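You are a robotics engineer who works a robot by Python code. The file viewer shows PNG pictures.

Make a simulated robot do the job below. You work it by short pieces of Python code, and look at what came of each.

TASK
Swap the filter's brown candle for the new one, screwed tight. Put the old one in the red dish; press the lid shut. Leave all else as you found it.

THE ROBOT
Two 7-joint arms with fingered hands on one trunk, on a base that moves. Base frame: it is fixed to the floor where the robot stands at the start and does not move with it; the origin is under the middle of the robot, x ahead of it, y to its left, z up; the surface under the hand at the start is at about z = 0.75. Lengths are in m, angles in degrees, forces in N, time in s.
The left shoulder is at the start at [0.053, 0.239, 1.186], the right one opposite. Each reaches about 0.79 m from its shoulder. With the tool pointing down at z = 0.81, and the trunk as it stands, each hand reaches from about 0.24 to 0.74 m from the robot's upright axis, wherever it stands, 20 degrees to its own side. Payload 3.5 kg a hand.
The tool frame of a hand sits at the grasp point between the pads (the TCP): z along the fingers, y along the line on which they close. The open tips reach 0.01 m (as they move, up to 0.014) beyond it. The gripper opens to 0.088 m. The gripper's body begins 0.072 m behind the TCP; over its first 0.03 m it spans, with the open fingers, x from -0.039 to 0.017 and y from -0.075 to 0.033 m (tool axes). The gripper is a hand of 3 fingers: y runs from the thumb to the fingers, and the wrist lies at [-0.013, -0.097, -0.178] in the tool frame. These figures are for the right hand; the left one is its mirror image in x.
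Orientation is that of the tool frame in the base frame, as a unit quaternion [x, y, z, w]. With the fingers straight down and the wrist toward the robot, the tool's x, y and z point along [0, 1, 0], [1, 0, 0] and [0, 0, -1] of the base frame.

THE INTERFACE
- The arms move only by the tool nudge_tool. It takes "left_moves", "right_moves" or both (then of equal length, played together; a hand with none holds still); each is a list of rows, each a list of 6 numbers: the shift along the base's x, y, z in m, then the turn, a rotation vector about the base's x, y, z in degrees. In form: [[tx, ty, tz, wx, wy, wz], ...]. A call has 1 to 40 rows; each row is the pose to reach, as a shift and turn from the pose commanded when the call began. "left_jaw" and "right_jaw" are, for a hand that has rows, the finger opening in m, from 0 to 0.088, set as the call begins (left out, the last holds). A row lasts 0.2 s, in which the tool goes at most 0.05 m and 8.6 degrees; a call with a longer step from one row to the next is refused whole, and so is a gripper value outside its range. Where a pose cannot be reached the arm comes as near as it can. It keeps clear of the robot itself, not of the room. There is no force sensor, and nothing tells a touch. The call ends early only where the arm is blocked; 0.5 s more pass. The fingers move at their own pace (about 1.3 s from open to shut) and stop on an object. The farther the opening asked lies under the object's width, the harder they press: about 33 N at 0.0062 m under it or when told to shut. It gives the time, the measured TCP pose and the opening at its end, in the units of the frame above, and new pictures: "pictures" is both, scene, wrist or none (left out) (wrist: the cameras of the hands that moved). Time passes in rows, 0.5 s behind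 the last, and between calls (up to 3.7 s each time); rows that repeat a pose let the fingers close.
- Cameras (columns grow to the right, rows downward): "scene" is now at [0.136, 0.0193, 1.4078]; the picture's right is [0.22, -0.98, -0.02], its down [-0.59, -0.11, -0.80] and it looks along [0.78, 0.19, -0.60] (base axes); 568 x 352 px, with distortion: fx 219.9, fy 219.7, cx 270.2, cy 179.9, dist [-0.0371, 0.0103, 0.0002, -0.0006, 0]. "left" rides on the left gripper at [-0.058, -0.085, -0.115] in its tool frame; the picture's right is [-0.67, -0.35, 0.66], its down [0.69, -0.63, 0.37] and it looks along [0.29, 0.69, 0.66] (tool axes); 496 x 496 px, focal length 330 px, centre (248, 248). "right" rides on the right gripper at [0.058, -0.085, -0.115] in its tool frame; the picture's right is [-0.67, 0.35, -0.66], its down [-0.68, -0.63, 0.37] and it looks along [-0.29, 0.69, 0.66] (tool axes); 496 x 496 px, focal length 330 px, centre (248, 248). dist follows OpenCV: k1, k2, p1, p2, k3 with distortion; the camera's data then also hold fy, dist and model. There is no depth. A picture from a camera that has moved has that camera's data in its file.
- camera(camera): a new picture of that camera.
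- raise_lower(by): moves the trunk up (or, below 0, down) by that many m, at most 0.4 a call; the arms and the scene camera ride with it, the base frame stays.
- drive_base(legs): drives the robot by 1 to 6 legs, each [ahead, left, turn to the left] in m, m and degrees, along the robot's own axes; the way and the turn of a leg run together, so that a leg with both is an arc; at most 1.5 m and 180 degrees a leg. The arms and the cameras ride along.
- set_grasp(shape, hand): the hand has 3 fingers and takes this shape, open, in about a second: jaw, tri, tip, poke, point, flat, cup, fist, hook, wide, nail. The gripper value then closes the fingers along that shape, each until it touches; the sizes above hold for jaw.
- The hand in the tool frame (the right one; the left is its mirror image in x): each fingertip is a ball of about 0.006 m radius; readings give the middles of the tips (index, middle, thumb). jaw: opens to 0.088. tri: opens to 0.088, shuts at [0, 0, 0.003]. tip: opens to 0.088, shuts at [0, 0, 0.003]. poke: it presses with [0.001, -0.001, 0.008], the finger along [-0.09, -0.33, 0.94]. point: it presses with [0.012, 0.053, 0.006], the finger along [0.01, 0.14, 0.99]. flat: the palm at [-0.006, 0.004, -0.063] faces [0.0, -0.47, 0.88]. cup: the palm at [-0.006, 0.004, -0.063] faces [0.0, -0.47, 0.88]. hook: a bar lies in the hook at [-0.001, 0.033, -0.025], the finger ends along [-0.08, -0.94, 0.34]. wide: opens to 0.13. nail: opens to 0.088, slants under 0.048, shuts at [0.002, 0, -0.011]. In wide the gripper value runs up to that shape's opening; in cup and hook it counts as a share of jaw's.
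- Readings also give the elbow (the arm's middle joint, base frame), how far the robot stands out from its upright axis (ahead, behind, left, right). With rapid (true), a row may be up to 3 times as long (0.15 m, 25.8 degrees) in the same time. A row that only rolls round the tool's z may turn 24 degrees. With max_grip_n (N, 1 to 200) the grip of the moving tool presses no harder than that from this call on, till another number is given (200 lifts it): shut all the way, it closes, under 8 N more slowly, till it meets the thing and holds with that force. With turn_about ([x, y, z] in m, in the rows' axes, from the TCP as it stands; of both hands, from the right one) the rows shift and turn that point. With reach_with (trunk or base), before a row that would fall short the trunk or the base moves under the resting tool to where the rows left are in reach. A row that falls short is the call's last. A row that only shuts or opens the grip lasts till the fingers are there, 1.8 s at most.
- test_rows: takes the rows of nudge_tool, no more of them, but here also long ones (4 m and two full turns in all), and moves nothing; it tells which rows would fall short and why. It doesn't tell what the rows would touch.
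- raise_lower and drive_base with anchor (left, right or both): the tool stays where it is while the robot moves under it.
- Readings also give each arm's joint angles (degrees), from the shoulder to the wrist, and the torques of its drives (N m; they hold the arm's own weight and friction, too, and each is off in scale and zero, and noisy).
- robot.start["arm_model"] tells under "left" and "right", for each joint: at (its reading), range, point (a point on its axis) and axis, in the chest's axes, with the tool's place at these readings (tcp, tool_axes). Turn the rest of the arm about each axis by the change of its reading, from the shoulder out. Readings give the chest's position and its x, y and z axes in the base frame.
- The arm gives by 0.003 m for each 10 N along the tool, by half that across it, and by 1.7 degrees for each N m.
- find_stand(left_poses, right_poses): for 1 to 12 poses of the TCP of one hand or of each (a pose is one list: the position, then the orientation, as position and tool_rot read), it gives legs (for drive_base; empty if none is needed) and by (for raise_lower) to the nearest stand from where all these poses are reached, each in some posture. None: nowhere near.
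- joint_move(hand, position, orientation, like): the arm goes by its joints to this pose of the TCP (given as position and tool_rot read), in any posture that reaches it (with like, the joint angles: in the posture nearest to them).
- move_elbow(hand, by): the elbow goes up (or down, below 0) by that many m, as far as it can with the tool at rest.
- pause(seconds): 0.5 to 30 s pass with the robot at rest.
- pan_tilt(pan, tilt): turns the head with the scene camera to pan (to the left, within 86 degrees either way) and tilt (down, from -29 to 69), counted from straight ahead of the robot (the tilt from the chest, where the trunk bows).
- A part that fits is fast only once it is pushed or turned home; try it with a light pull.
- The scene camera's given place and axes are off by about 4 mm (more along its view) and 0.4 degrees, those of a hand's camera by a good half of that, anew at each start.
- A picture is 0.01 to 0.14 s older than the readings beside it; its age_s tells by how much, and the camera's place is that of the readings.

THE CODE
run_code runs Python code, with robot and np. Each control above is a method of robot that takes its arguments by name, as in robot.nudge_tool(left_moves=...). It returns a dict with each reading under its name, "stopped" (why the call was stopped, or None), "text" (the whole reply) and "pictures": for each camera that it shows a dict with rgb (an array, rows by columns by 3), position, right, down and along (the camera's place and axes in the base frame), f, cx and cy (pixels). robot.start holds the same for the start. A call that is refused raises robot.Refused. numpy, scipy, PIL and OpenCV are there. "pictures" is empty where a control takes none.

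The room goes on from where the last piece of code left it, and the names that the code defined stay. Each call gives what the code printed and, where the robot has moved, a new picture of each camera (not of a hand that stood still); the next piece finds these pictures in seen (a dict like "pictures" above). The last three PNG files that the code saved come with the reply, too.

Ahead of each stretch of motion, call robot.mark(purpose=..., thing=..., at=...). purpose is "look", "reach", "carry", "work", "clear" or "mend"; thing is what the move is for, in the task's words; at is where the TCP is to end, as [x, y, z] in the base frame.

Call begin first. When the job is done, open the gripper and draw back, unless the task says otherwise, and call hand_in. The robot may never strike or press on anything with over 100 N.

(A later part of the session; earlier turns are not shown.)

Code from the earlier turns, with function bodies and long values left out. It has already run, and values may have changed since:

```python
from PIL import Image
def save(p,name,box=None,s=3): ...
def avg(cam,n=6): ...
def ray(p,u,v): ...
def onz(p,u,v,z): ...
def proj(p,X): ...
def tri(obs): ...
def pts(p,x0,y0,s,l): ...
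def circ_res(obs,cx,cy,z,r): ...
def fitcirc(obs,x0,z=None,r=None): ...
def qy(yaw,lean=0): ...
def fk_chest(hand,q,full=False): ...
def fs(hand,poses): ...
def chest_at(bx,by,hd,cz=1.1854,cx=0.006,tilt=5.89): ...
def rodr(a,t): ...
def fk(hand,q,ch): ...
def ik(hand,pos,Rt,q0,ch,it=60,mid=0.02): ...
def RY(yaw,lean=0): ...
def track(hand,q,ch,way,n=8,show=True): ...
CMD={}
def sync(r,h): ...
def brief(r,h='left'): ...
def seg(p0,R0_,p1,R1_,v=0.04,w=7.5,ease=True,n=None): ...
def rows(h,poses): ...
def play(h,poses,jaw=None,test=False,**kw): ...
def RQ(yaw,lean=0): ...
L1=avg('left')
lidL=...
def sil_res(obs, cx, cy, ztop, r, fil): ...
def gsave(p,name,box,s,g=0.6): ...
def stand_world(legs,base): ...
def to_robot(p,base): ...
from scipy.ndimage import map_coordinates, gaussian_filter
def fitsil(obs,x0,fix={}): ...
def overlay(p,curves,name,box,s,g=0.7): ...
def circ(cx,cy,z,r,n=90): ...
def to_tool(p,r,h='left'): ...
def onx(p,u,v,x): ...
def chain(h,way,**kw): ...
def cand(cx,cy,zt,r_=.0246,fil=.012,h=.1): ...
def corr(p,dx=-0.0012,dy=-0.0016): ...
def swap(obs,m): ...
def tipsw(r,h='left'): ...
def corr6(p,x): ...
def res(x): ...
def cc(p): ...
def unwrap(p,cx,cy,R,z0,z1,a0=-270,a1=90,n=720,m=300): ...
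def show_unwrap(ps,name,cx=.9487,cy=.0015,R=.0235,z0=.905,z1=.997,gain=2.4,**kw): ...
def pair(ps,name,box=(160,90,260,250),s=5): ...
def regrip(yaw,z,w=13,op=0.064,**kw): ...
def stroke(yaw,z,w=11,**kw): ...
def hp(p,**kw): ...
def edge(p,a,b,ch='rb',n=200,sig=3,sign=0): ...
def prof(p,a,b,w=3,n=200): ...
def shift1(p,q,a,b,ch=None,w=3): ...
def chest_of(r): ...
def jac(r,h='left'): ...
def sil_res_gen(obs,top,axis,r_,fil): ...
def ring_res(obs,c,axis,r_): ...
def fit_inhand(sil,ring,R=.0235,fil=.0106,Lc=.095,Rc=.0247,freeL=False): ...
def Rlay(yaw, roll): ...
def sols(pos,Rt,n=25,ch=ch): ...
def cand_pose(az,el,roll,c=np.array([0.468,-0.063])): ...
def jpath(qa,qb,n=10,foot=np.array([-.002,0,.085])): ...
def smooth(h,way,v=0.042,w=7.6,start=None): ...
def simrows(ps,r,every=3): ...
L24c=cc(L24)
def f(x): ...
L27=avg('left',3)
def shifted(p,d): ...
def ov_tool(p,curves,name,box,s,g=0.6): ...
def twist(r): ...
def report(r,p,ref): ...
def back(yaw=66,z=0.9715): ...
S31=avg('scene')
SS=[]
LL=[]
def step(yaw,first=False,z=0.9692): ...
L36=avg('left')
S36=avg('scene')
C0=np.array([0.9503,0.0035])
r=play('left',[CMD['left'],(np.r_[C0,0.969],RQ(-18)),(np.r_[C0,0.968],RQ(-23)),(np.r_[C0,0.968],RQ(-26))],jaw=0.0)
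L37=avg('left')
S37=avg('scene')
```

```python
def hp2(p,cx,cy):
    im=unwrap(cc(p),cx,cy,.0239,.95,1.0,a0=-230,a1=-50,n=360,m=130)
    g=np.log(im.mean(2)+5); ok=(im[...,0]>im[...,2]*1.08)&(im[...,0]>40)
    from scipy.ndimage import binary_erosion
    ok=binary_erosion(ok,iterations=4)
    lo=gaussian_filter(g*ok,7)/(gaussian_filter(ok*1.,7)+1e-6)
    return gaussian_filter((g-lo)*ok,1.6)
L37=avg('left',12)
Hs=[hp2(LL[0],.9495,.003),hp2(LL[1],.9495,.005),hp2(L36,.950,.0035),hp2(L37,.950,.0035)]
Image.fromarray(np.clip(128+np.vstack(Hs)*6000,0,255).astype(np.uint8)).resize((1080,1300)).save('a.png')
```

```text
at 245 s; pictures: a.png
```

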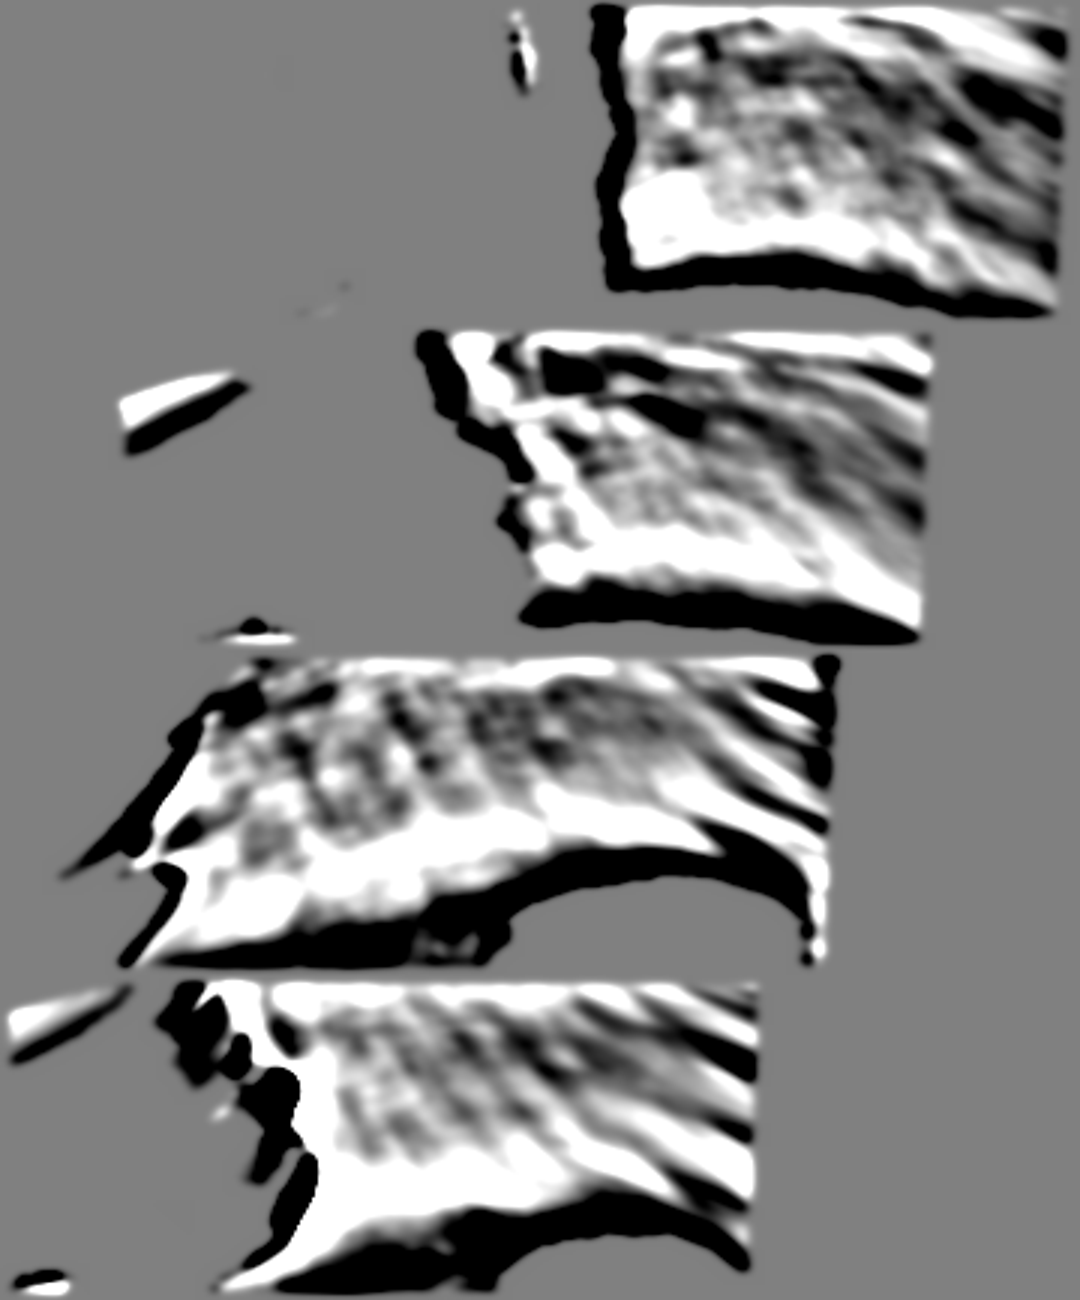

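```python
r=play('left',[(np.r_[C0,0.968],RQ(-31)),(np.r_[C0,0.968],RQ(-36))]); brief(r); print(r['left_fingertips'],twist(r))
L38=avg('left',3); S38=avg('scene')
pair([S36,S37,S38],'b.png',s=5)
```

```text
t 245.4 stopped None pos [0.9484, 0.0045, 0.9698] ypr [-34.9   0.   -0.3] open 0.0314 
  q [-28.8, 65.9, 63.1, 53.9, 96.8, -79.4, -2.3] elbow [0.5963, 0.1069, 1.1084] 
  tq [-1.37, 8.55, 2.82, 4.02, -0.16, -0.05, -0.54] base [0.1021, -0.0658, -76.5] chest [0.1001, -0.0679, 1.1849]
[[-0.0096, 0.0244, 0.0032], [0.0107, 0.0229, 0.0028], [-0.0079, -0.026, 0.0023]] 9.7
at 245 s; pictures: scene, left, b.png
```

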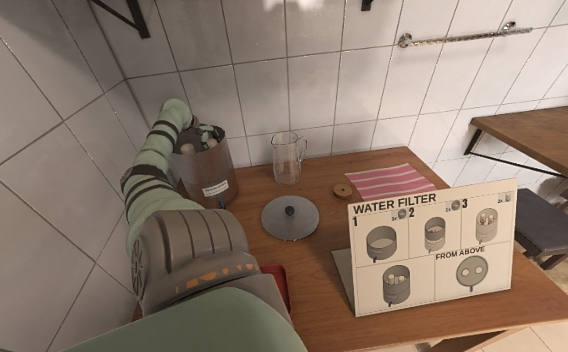

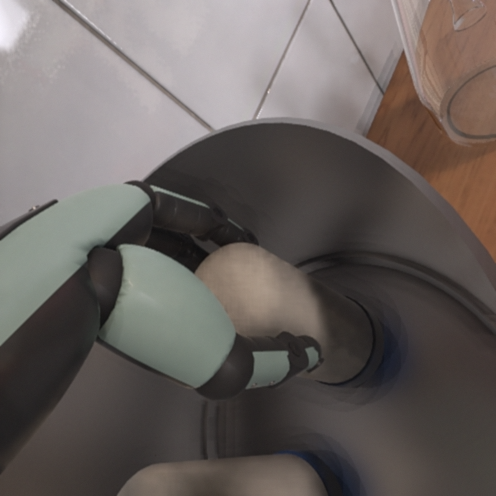

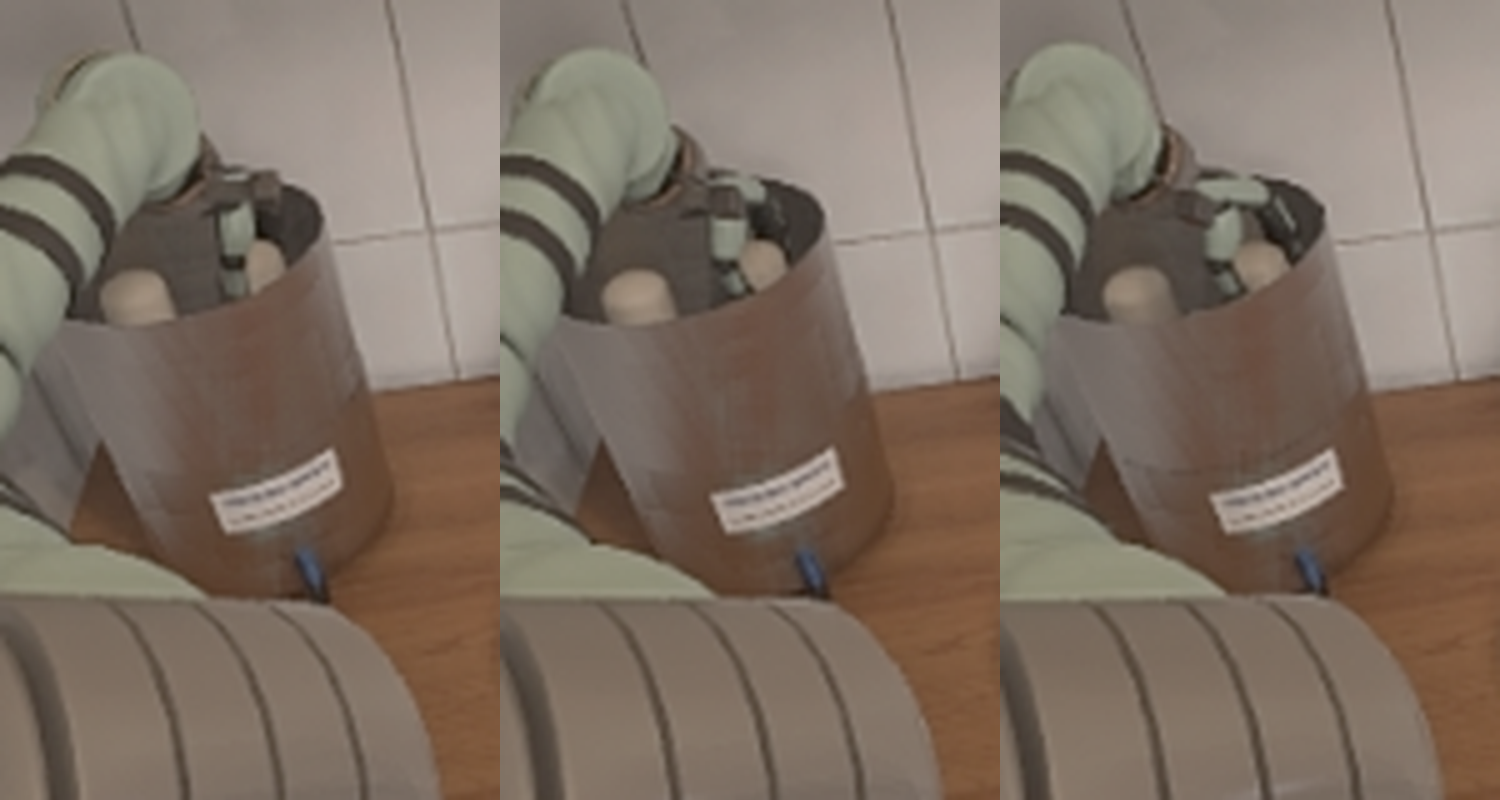

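```python
robot.mark(purpose="clear", thing="the new candle", at=[0.90,-0.03,1.085])
ps=[CMD['left']]+smooth('left',[(np.r_[C0,1.02],RQ(-34)),(np.r_[C0+[-0.008,-0.004],1.06],RQ(-28)),([0.89,-0.03,1.09],RQ(-15))],v=0.035)
r=play('left',ps,jaw=0.064); brief(r); r39=r
L39=avg('left'); S39=avg('scene')
overlay(cc(L39),[(circ(.941,.047,1.0245,.1035,120),'red')],'a.png',(130,190,430,496),4.2)
save(S39,'b.png',(150,100,350,260),6)
```

```text
t 248.7 stopped None pos [0.8893, -0.0283, 1.0893] ypr [-15.   -0.1  -0.1] open 0.0636 
  q [-48.2, 66.5, 75.3, 86.6, 93.4, -94.0, 50.6] elbow [0.572, 0.1523, 1.1622] 
  tq [-2.25, 6.49, 6.34, 2.04, -0.16, 0.0, -0.08] base [0.1022, -0.0657, -76.5] chest [0.1016, -0.0678, 1.1864]
at 249 s; pictures: scene, left, a.png, b.png
```

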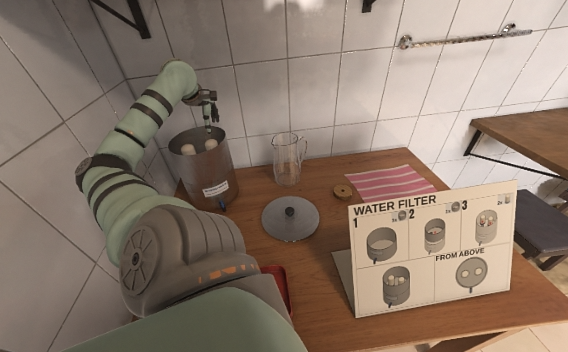

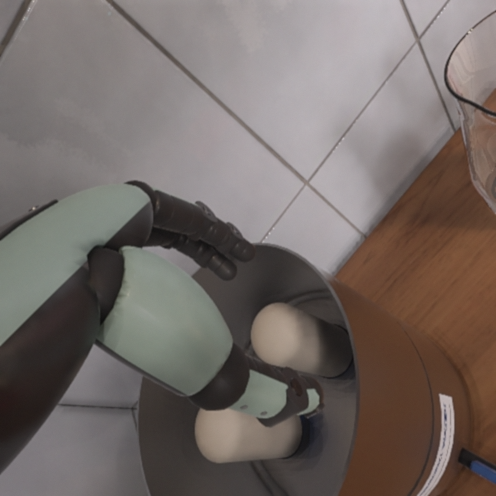

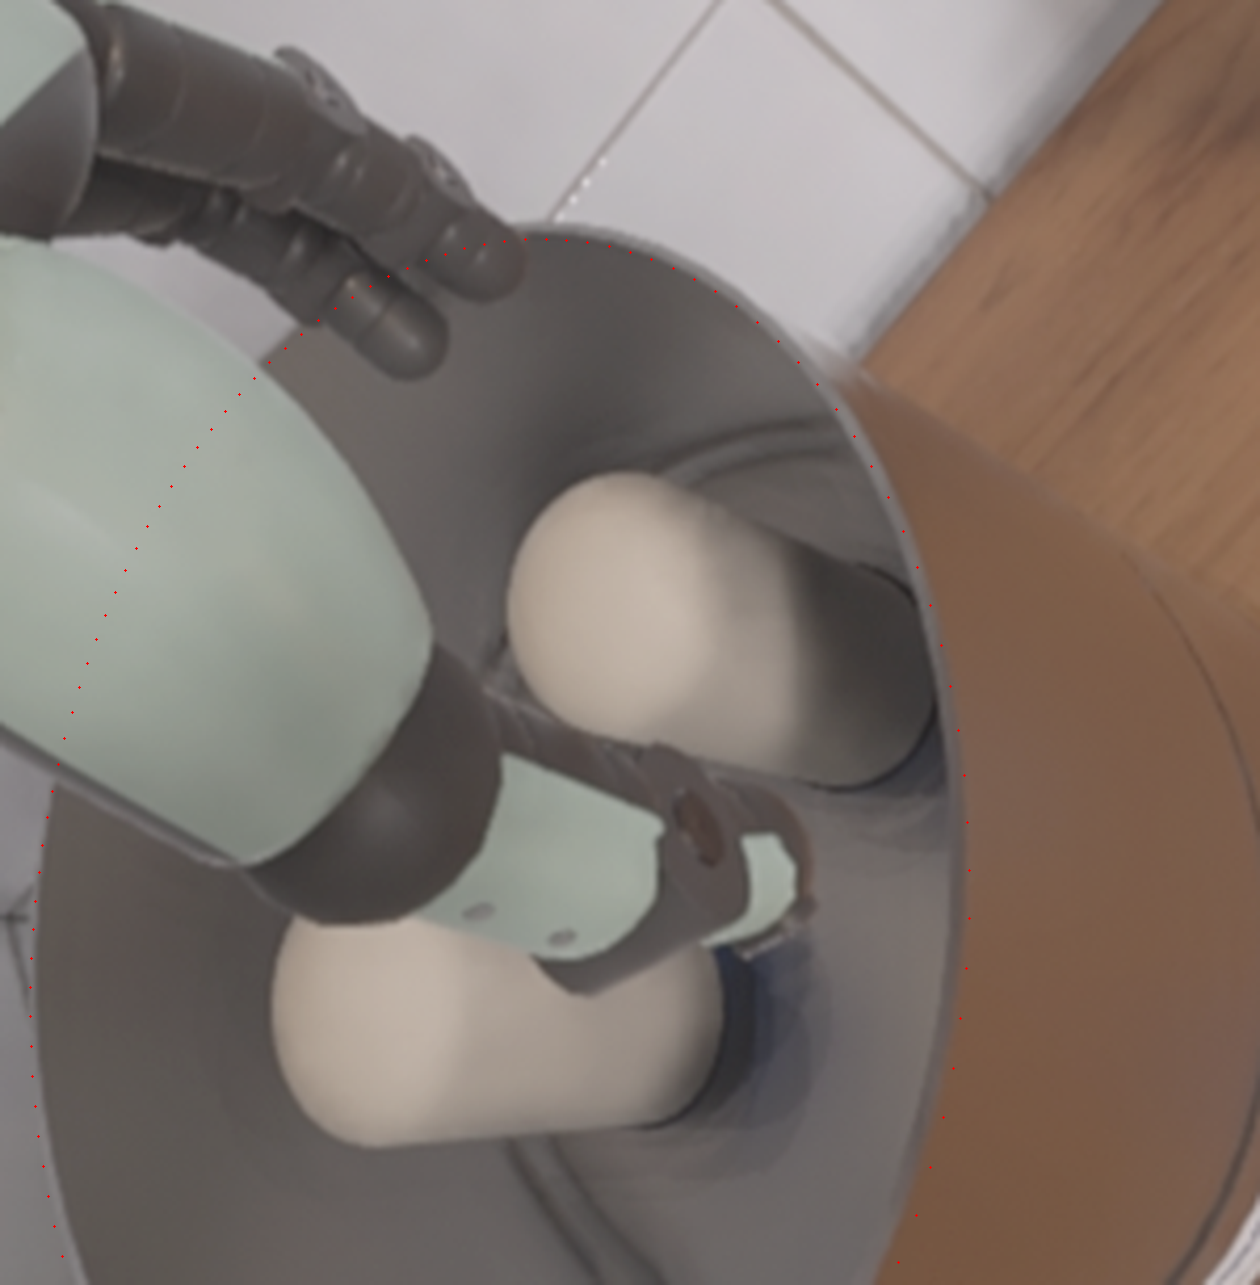

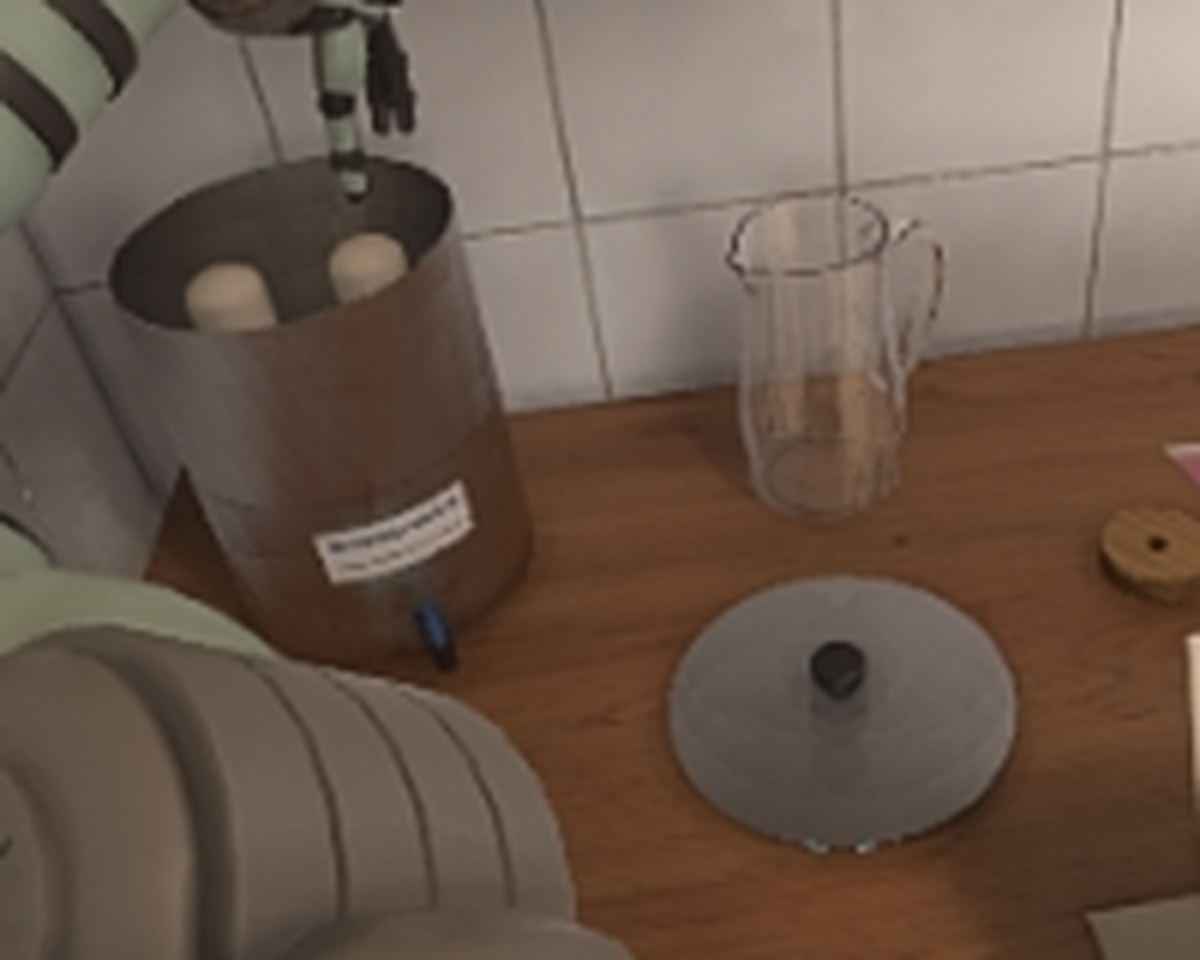

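```python
L39c=cc(L39)
rim39=pts(L39c,130,190,4.2,[(270,357),(540,222),(640,240),(730,285),(800,350),(860,430),(905,520),(945,650),(965,800),(960,960),(930,1120),(880,1270),(50,800),(32,950),(42,1100),(80,1270)])
print('rim free',fitcirc(rim39,[.941,.047,1.024,.1035],r=.1040), fitcirc(rim39,[.941,.047,1.024,.1035],z=1.0245)[0])
a_=pts(L39c,130,190,4.2,[(508,610),(525,535),(575,485),(630,471),(690,490),(780,532),(530,680),(580,725),(740,770)])
b_=pts(L39c,130,190,4.2,[(272,1010),(288,930),(285,1080),(325,1128),(385,1147),(500,1139),(620,1129)])
print('new',fitsil(a_,[.95,.003,1.004,.0239,.012],{3:.0239,4:.012})); print('other',fitsil(b_,[.93,.09,1.004,.0239,.012],{3:.0239,4:.012}))
print('knob top',tri([(S39,150+838/6,100+662/6),(cc(L1),285+428/6,175+490/6)]),onz(S39,150+838/6,100+662/6,.795))
lidS=pts(S39,150,100,6,[(668,710),(700,630),(770,585),(850,574),(940,597),(1005,660),(1017,715),(985,795),(900,843),(830,848),(740,820),(685,765)])
print('lid',fitcirc(lidS,[.71,-.23,.76,.105],r=.105))
ps=smooth('left',[([0.80,-0.11,1.05],RQ(-23)),([0.715,-0.2,0.93],RQ(-30)),([0.70,-0.222,0.86],RQ(-30))])
simrows(ps,r); print(play('left',ps,test=True))
```

```text
rim free (array([0.9442, 0.0454, 1.0233, 0.104 ]), array([-0.8,  0.8,  0. ,  0.1, -0.4, -0.2, -0.1,  0. ,  0.1, -0.1, -0.2,
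        0.5,  0.4,  0.8, -0.2, -0.6])) [0.9432 0.0447 1.0245 0.1033]
new (array([0.9492, 0.0018, 1.005 , 0.0239, 0.012 ]), array([-0.1,  0.4,  0.2,  0.1, -0.1, -0.3, -0.6, -0.4,  0.8]))
other (array([0.9384, 0.0857, 1.0091, 0.0239, 0.012 ]), array([ 0. , -0.1,  0.2, -0.3,  0. ,  0.1, -0.1]))
knob top (array([ 0.73947181, -0.24253366,  0.77638615]), [array([-0.2,  0.1]), array([-0.2, -0.6])]) [ 0.72395003 -0.23974066  0.795     ]
lid (array([ 0.7037, -0.2363,  0.7859,  0.105 ]), array([-0. ,  0.3,  0.4,  0.1, -0.1, -0.3, -0.4,  0.4,  0.5,  0.1, -0.3,
       -0.5]))
0 [ 0.878 -0.04   1.086] e0.000 [-48  66  74  90  93 -95  53] el [0.57 0.16 1.16] wr [ 0.79 -0.    1.26]
3 [ 0.799 -0.111  1.049] e0.000 [-47  62  67 111  91 -95  66] el [0.56 0.16 1.14] wr [ 0.71 -0.06  1.23]
6 [ 0.734 -0.177  0.975] e0.000 [-40  60  48 124  77 -91  76] el [0.56 0.15 1.1 ] wr [ 0.66 -0.12  1.15]
9 [ 0.703 -0.218  0.875] e0.000 [-29  55  25 122  56 -84  80] el [0.56 0.12 1.05] wr [ 0.63 -0.16  1.05]
10 [ 0.7   -0.222  0.86 ] e0.000 [-28  54  22 121  53 -83  80] el [0.56 0.12 1.04] wr [ 0.62 -0.16  1.04]
every row is in reach
at 249 s; pictures: scene
```

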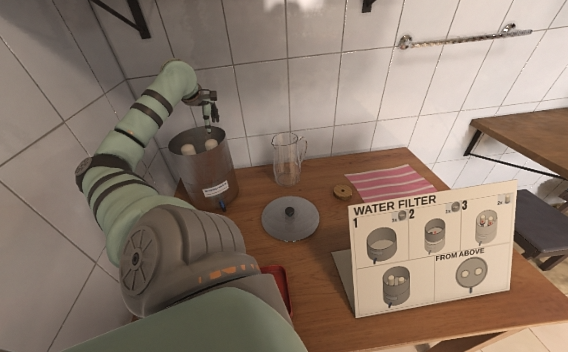

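```python
robot.mark(purpose="reach", thing="the lid", at=[0.715,-0.237,0.795])
r=play('left',ps,jaw=0.056); brief(r); r40=r
L40=avg('left'); S40=avg('scene')
gsave(L40,'a.png',None,2.5,0.8); gsave(L40,'b.png',(240,240,380,380),8,0.6)
```

```text
t 251.8 stopped None pos [0.7005, -0.2207, 0.8607] ypr [-29.8  -0.2   0. ] open 0.0556 
  q [-28.8, 52.8, 24.0, 121.6, 53.6, -83.6, 79.4] elbow [0.5521, 0.1181, 1.037] 
  tq [-0.08, 5.9, 5.42, 3.58, -0.28, -0.1, -0.13] base [0.1022, -0.0657, -76.5] chest [0.1019, -0.0691, 1.1843]
at 252 s; pictures: scene, left, a.png, b.png
```

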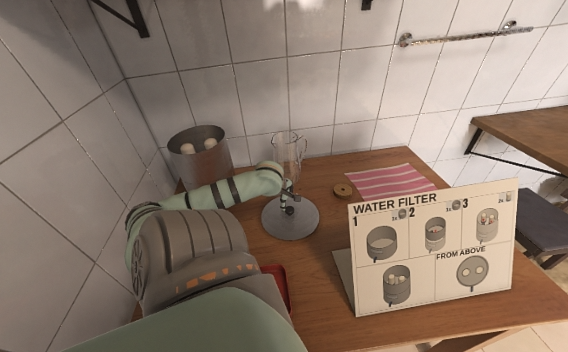

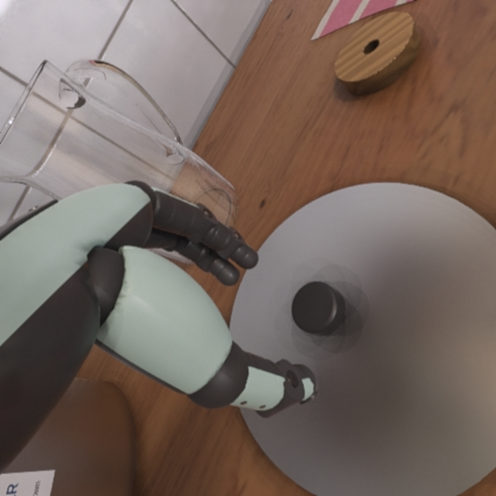

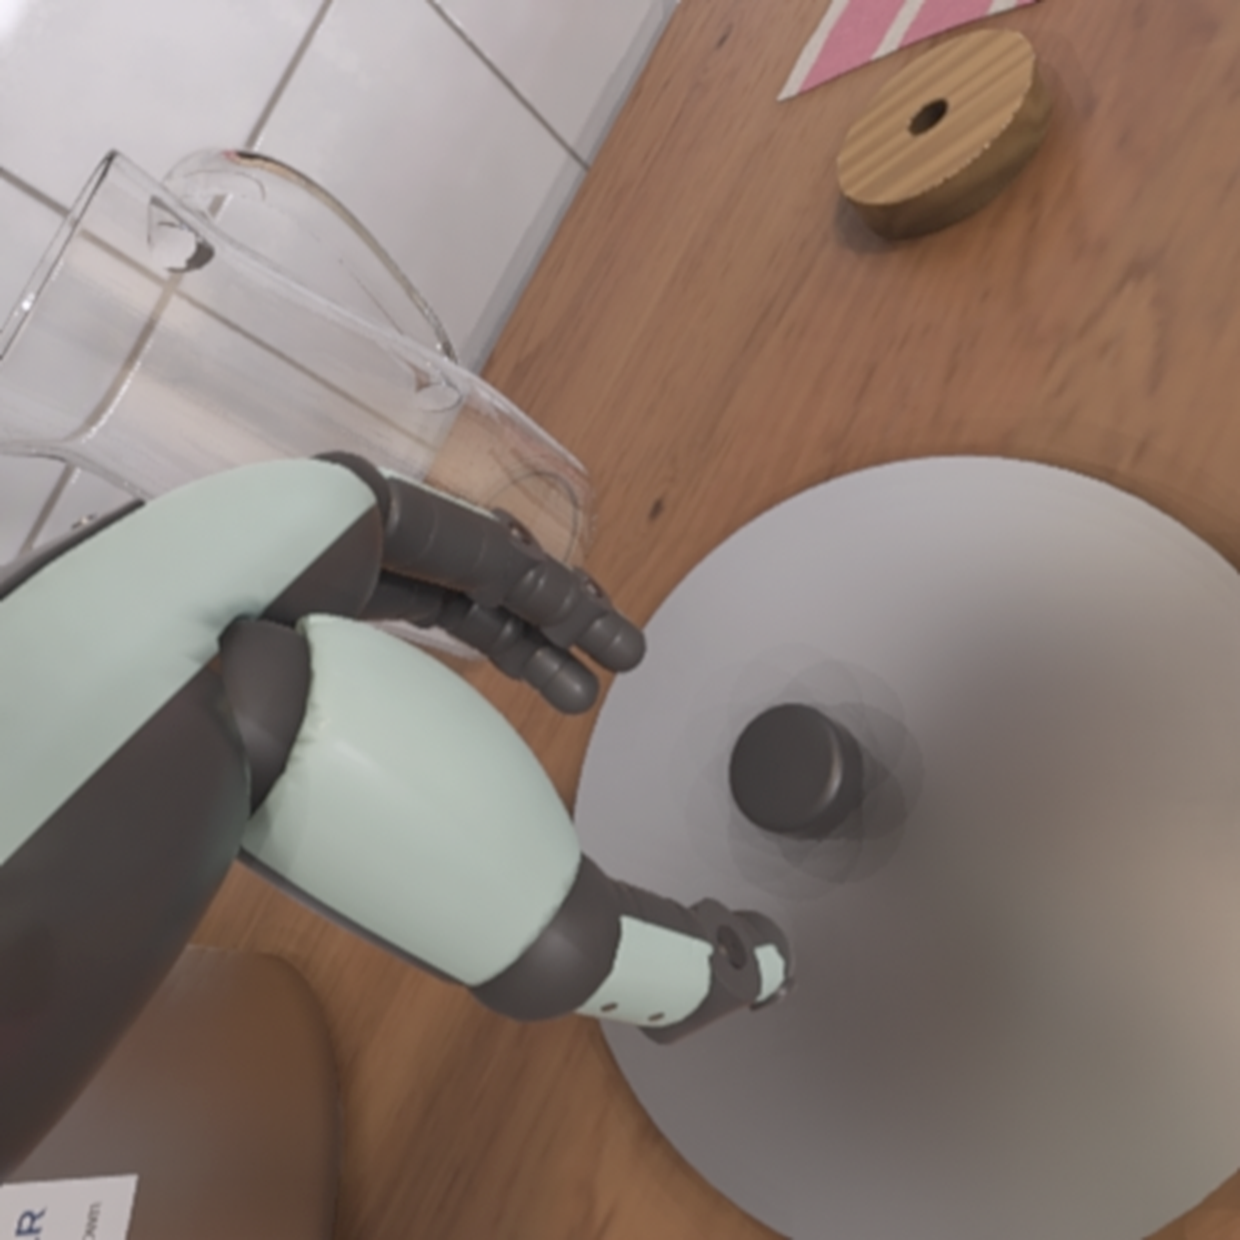

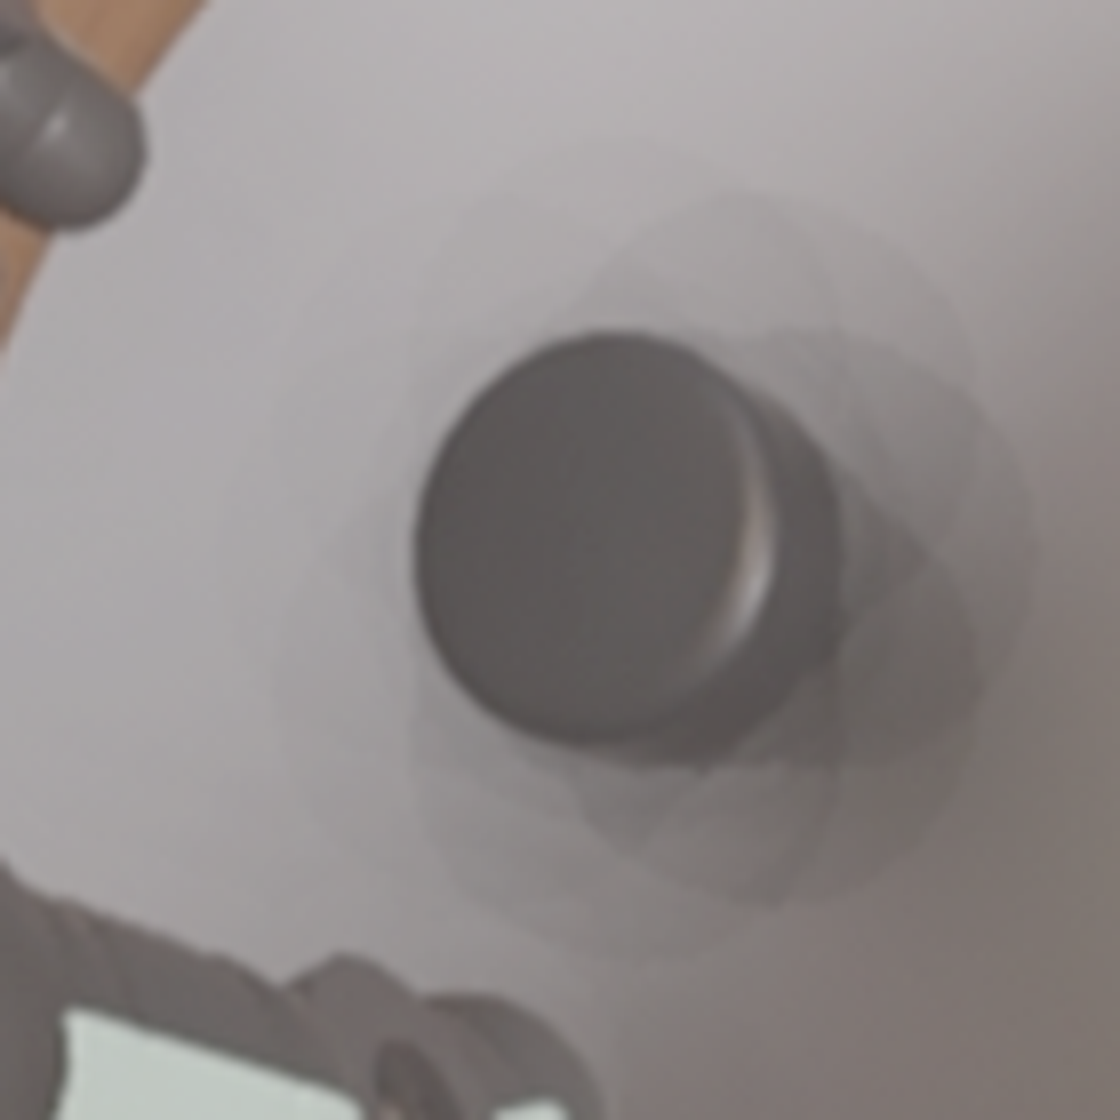

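```python
L40c=cc(L40)
lid40=pts(L40c,0,0,2.5,[(573,830),(586,745),(660,603),(730,533),(830,478),(960,456),(1060,469),(1150,505),(1235,568),(605,1022),(650,1110),(720,1190),(790,1237),(1155,1237),(1235,1170)])
for z in (.755,.76,.765,.77): print(fitcirc(lid40,[.715,-.237,z,.105],z=z))
print('with L1',fitcirc(lid40+[(cc(L1),u,v) for p,u,v in lidL],[.715,-.237,.76,.105]))
print('ring hole',tri([(L40c,928/2.5,117/2.5),(cc(L27),240+930/7,280+537/7)]))
print('cloth',tri([(L40c,778/2.5,99/2.5),(L24c,170+555/5,190+413/5)]))
kn=pts(L40c,240,240,8,[(413,550),(440,445),(520,360),(615,330),(700,355),(435,650),(500,720),(580,745)])
for z in(.79,.795,.80,.805,.81): print('knob',fitcirc(kn,[.715,-.237,z,.016],z=z)[0])
```

```text
(array([ 0.7275, -0.2355,  0.755 ,  0.1113]), array([ 0.3,  1.6,  1.4,  1.6,  1.1, -0.3, -0.9, -0.9, -0.8, -1.9, -1.4,
       -0.5, -0.5,  2. , -0.2]))
(array([ 0.7246, -0.2354,  0.76  ,  0.1088]), array([ 0.3,  1.6,  1.4,  1.6,  1.1, -0.3, -0.9, -0.9, -0.8, -1.9, -1.4,
       -0.5, -0.5,  2. , -0.2]))
(array([ 0.7217, -0.2353,  0.765 ,  0.1062]), array([ 0.3,  1.6,  1.4,  1.6,  1.1, -0.3, -0.9, -0.9, -0.8, -1.9, -1.4,
       -0.5, -0.5,  2. , -0.2]))
(array([ 0.7187, -0.2351,  0.77  ,  0.1037]), array([ 0.3,  1.6,  1.4,  1.6,  1.1, -0.3, -0.9, -0.9, -0.8, -1.9, -1.4,
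       -0.5, -0.5,  2. , -0.2]))
with L1 (array([ 0.7233, -0.2351,  0.764 ,  0.1071]), array([-0.8,  0.6,  0.5,  0.7,  0.4, -0.7, -0.9, -0.5,  0.1, -2.9, -2.2,
       -1.2, -0.9,  3.5,  1.7,  2. ,  2.6,  2.6,  2. ,  0.4, -1.5, -2.5,
       -2.4, -1.5, -1.4, -1.2, -0.6,  0.4,  1.3,  0.8]))
ring hole (array([ 0.78782733, -0.47042304,  0.7739861 ]), [array([ 2.3, -0.6]), array([-2.9,  0.4])])
cloth (array([ 0.90082819, -0.52942011,  0.75745558]), [array([ 0.7, -0. ]), array([-0.8,  0.1])])
knob [ 0.7271 -0.2349  0.79    0.0172]
knob [ 0.7237 -0.2348  0.795   0.0167]
knob [ 0.7202 -0.2347  0.8     0.0163]
knob [ 0.7167 -0.2346  0.805   0.0158]
knob [ 0.7132 -0.2344  0.81    0.0153]
at 252 s; pictures: none, as the robot has not moved
```

```python
pk=np.array([0.7205,-0.2355,0.794])
robot.mark(purpose="reach", thing="the lid", at=[float(x) for x in pk])
r=play('left',smooth('left',[(pk+[-0.002,0.001,0.028],RQ(-30)),(pk,RQ(-30))],v=0.024)); brief(r); r41=r
L41=avg('left')
overlay(cc(L41),[(circ(.721,-.2347,.799,.0163,40),'lime'),(circ(.7217,-.2353,.765,.1062,200),'red')],'a.png',(0,0,496,496),2.5)
gsave(L41,'b.png',(210,240,350,400),8,0.6)
```

```text
t 253.3 stopped None pos [0.7202, -0.2343, 0.7934] ypr [-29.8  -0.2   0. ] open 0.0556 
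  q [-22.1, 48.9, 15.5, 108.9, 43.5, -72.6, 73.1] elbow [0.5475, 0.0945, 1.0049] 
  tq [0.48, 5.61, 5.46, 4.69, -0.3, -0.09, -0.07] base [0.1022, -0.0657, -76.5] chest [0.102, -0.0692, 1.1843]
at 253 s; pictures: scene, left, a.png, b.png
```

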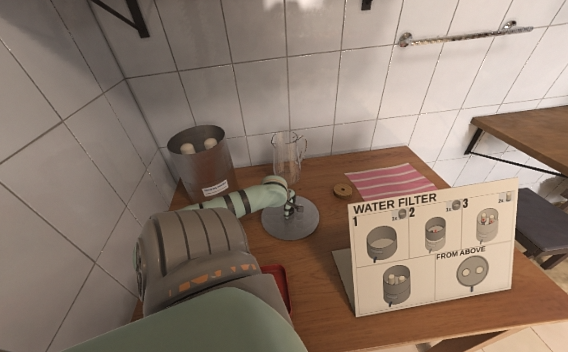

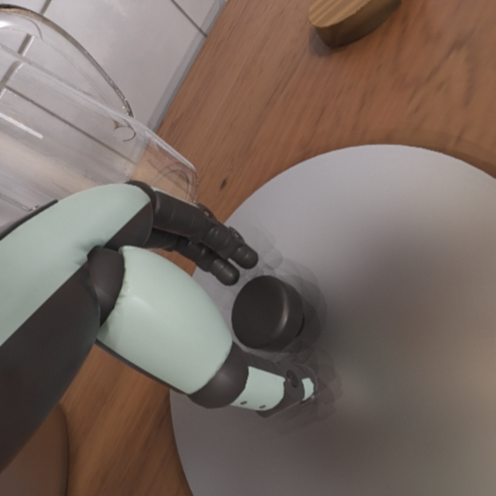

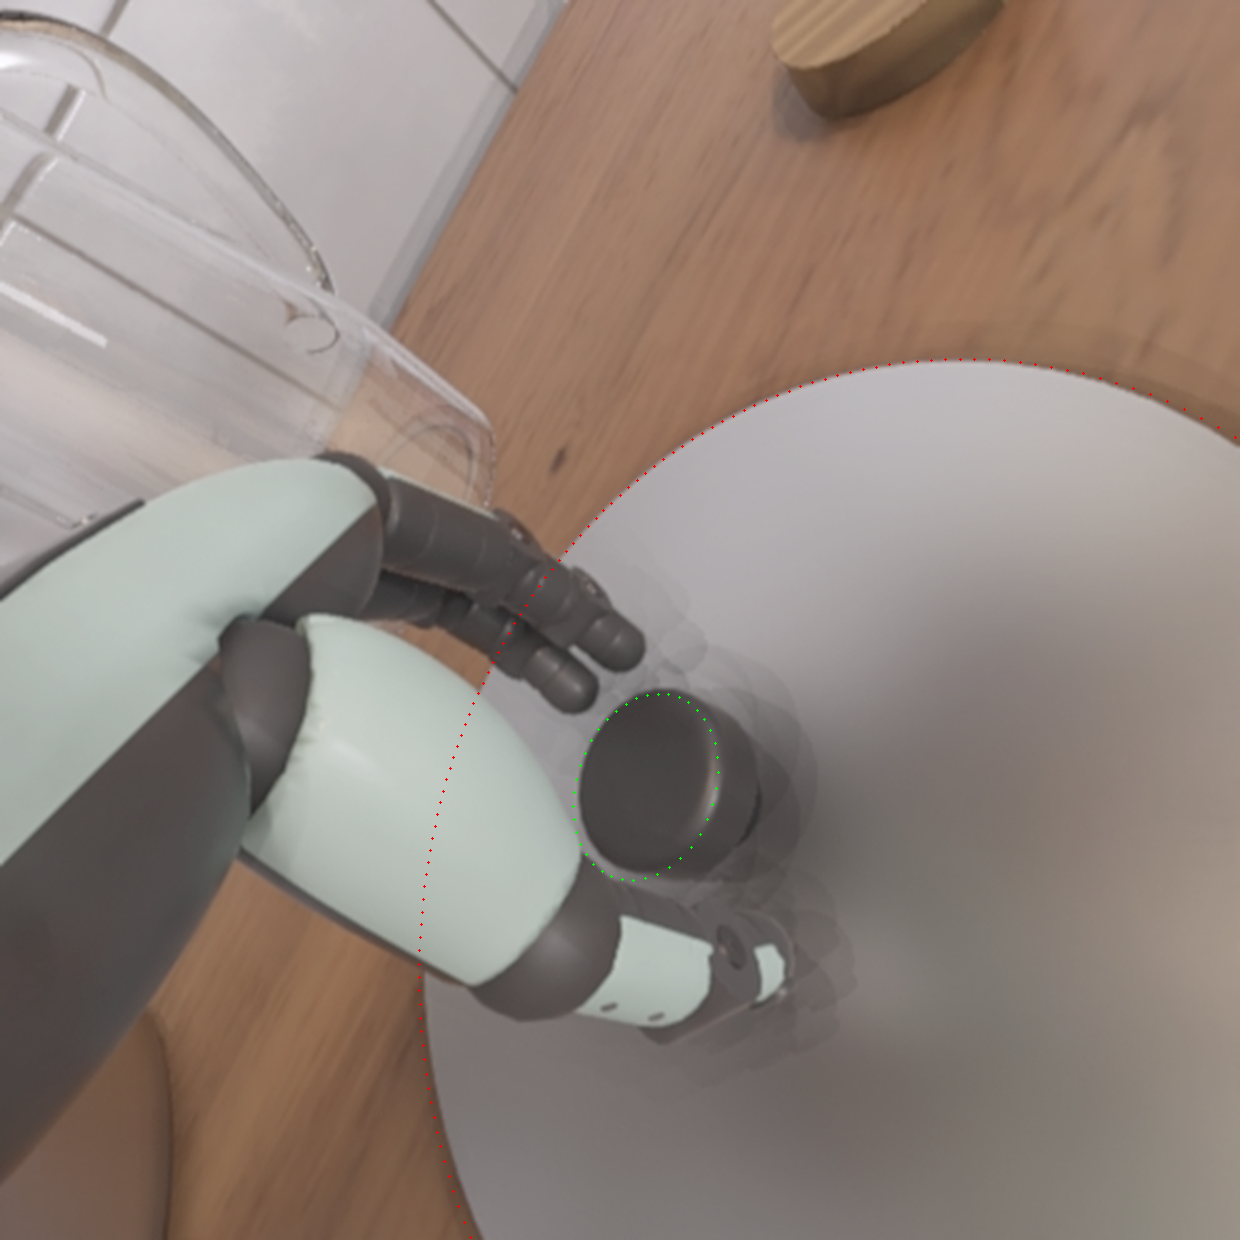

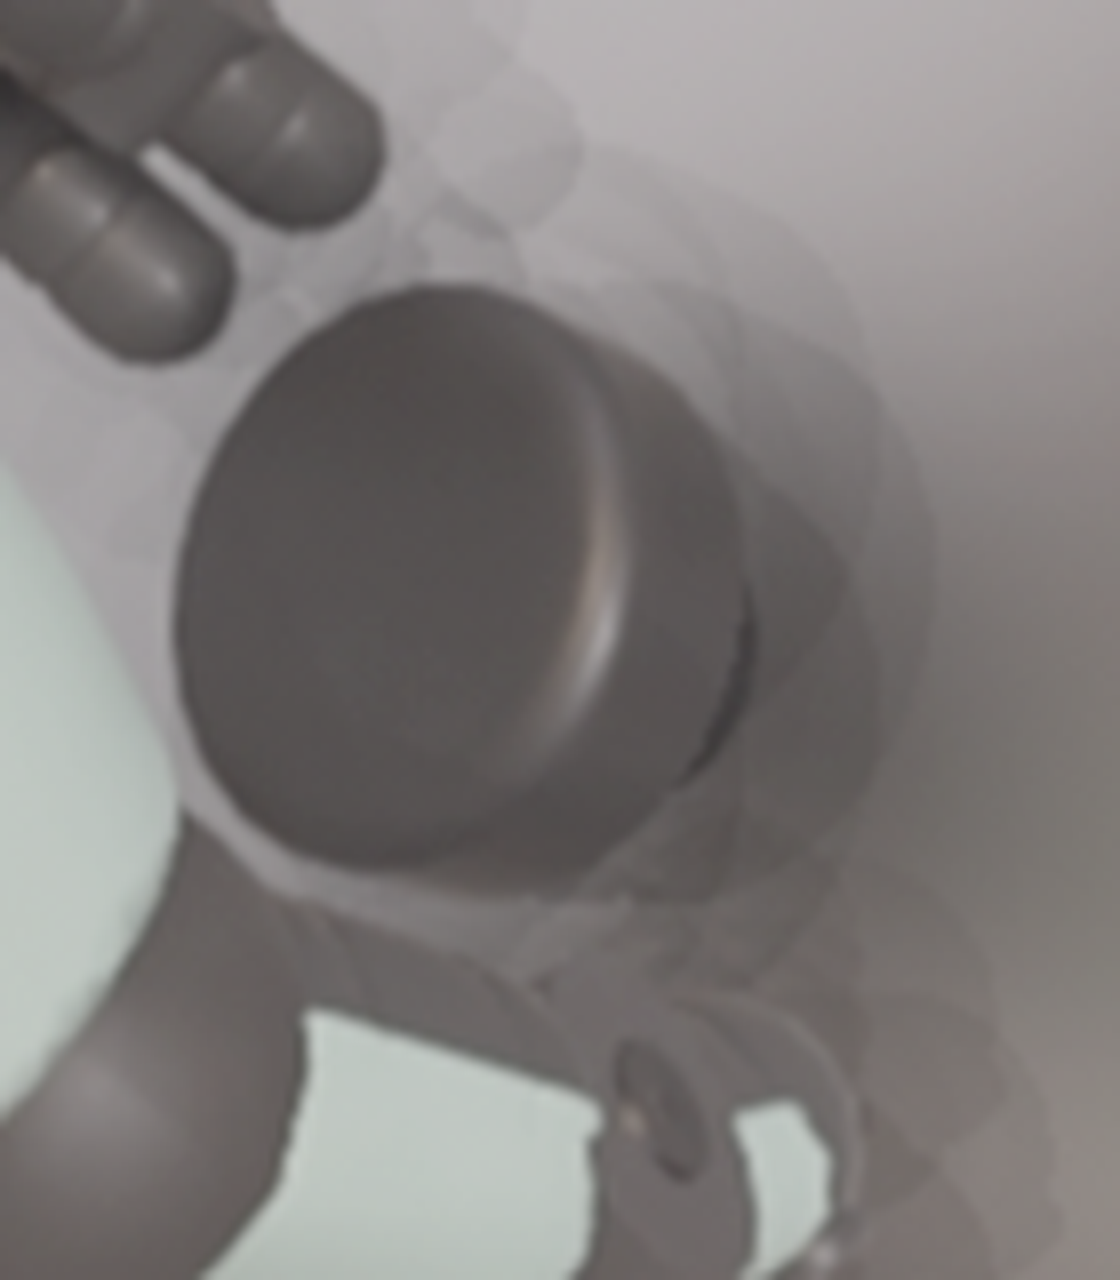

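```python
robot.mark(purpose="reach", thing="the lid", at=[float(x) for x in pk])
r=play('left',[CMD['left']],jaw=0.0,max_grip_n=16); brief(r); print(r['left_fingertips']); r42=r
L42=avg('left')
robot.mark(purpose="carry", thing="the lid", at=[0.944,0.045,1.10])
r=play('left',seg(*CMD['left'],pk+[-0.003,0,0.05],RQ(-30),v=0.02)); brief(r); print(r['left_fingertips']); r43=r
L43=avg('left'); S43=avg('scene')
lidl=dict(top=((385,130),(385,160)),tl=((260,175),(275,200)),left=((155,410),(185,410)),tr=((480,155),(470,185)),knob=((262,262),(266,290)))
print({k:round(float(shift1(L42,L43,*v)),1) for k,v in lidl.items()},{k:round(float(shift1(L41,L42,*v)),1) for k,v in lidl.items()})
gsave(L43,'a.png',None,2,0.8); save(S43,'b.png',(230,140,350,250),9)
```

```text
t 255.2 stopped None pos [0.7201, -0.2347, 0.7932] ypr [-29.8  -0.2   0. ] open 0.0262 
  q [-22.0, 48.8, 15.4, 108.8, 43.4, -72.7, 73.2] elbow [0.5475, 0.0945, 1.0049] 
  tq [0.89, 5.67, 4.66, 4.23, -0.09, -0.07, -0.09] base [0.1022, -0.0657, -76.5] chest [0.102, -0.069, 1.1843]
[[-0.0055, 0.0176, 0.0024], [0.0107, 0.0186, 0.003], [0.0002, -0.0205, 0.0026]]
t 256.4 stopped None pos [0.7175, -0.2348, 0.8435] ypr [-29.8  -0.2   0. ] open 0.0253 
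  q [-24.3, 52.6, 21.1, 115.6, 51.6, -80.9, 76.6] elbow [0.5571, 0.0994, 1.0299] 
  tq [1.45, 6.62, 6.1, 4.25, -0.4, -0.01, -0.1] base [0.1022, -0.0657, -76.5] chest [0.1023, -0.0693, 1.1843]
[[-0.0055, 0.0176, 0.0024], [0.0107, 0.0186, 0.003], [0.0002, -0.0205, 0.0026]]
{'top': -0.3, 'tl': -0.4, 'left': 1.2, 'tr': -0.3, 'knob': 0.1} {'top': 1.5, 'tl': 1.5, 'left': -0.3, 'tr': 1.1, 'knob': 2.7}
at 256 s; pictures: scene, left, a.png, b.png
```

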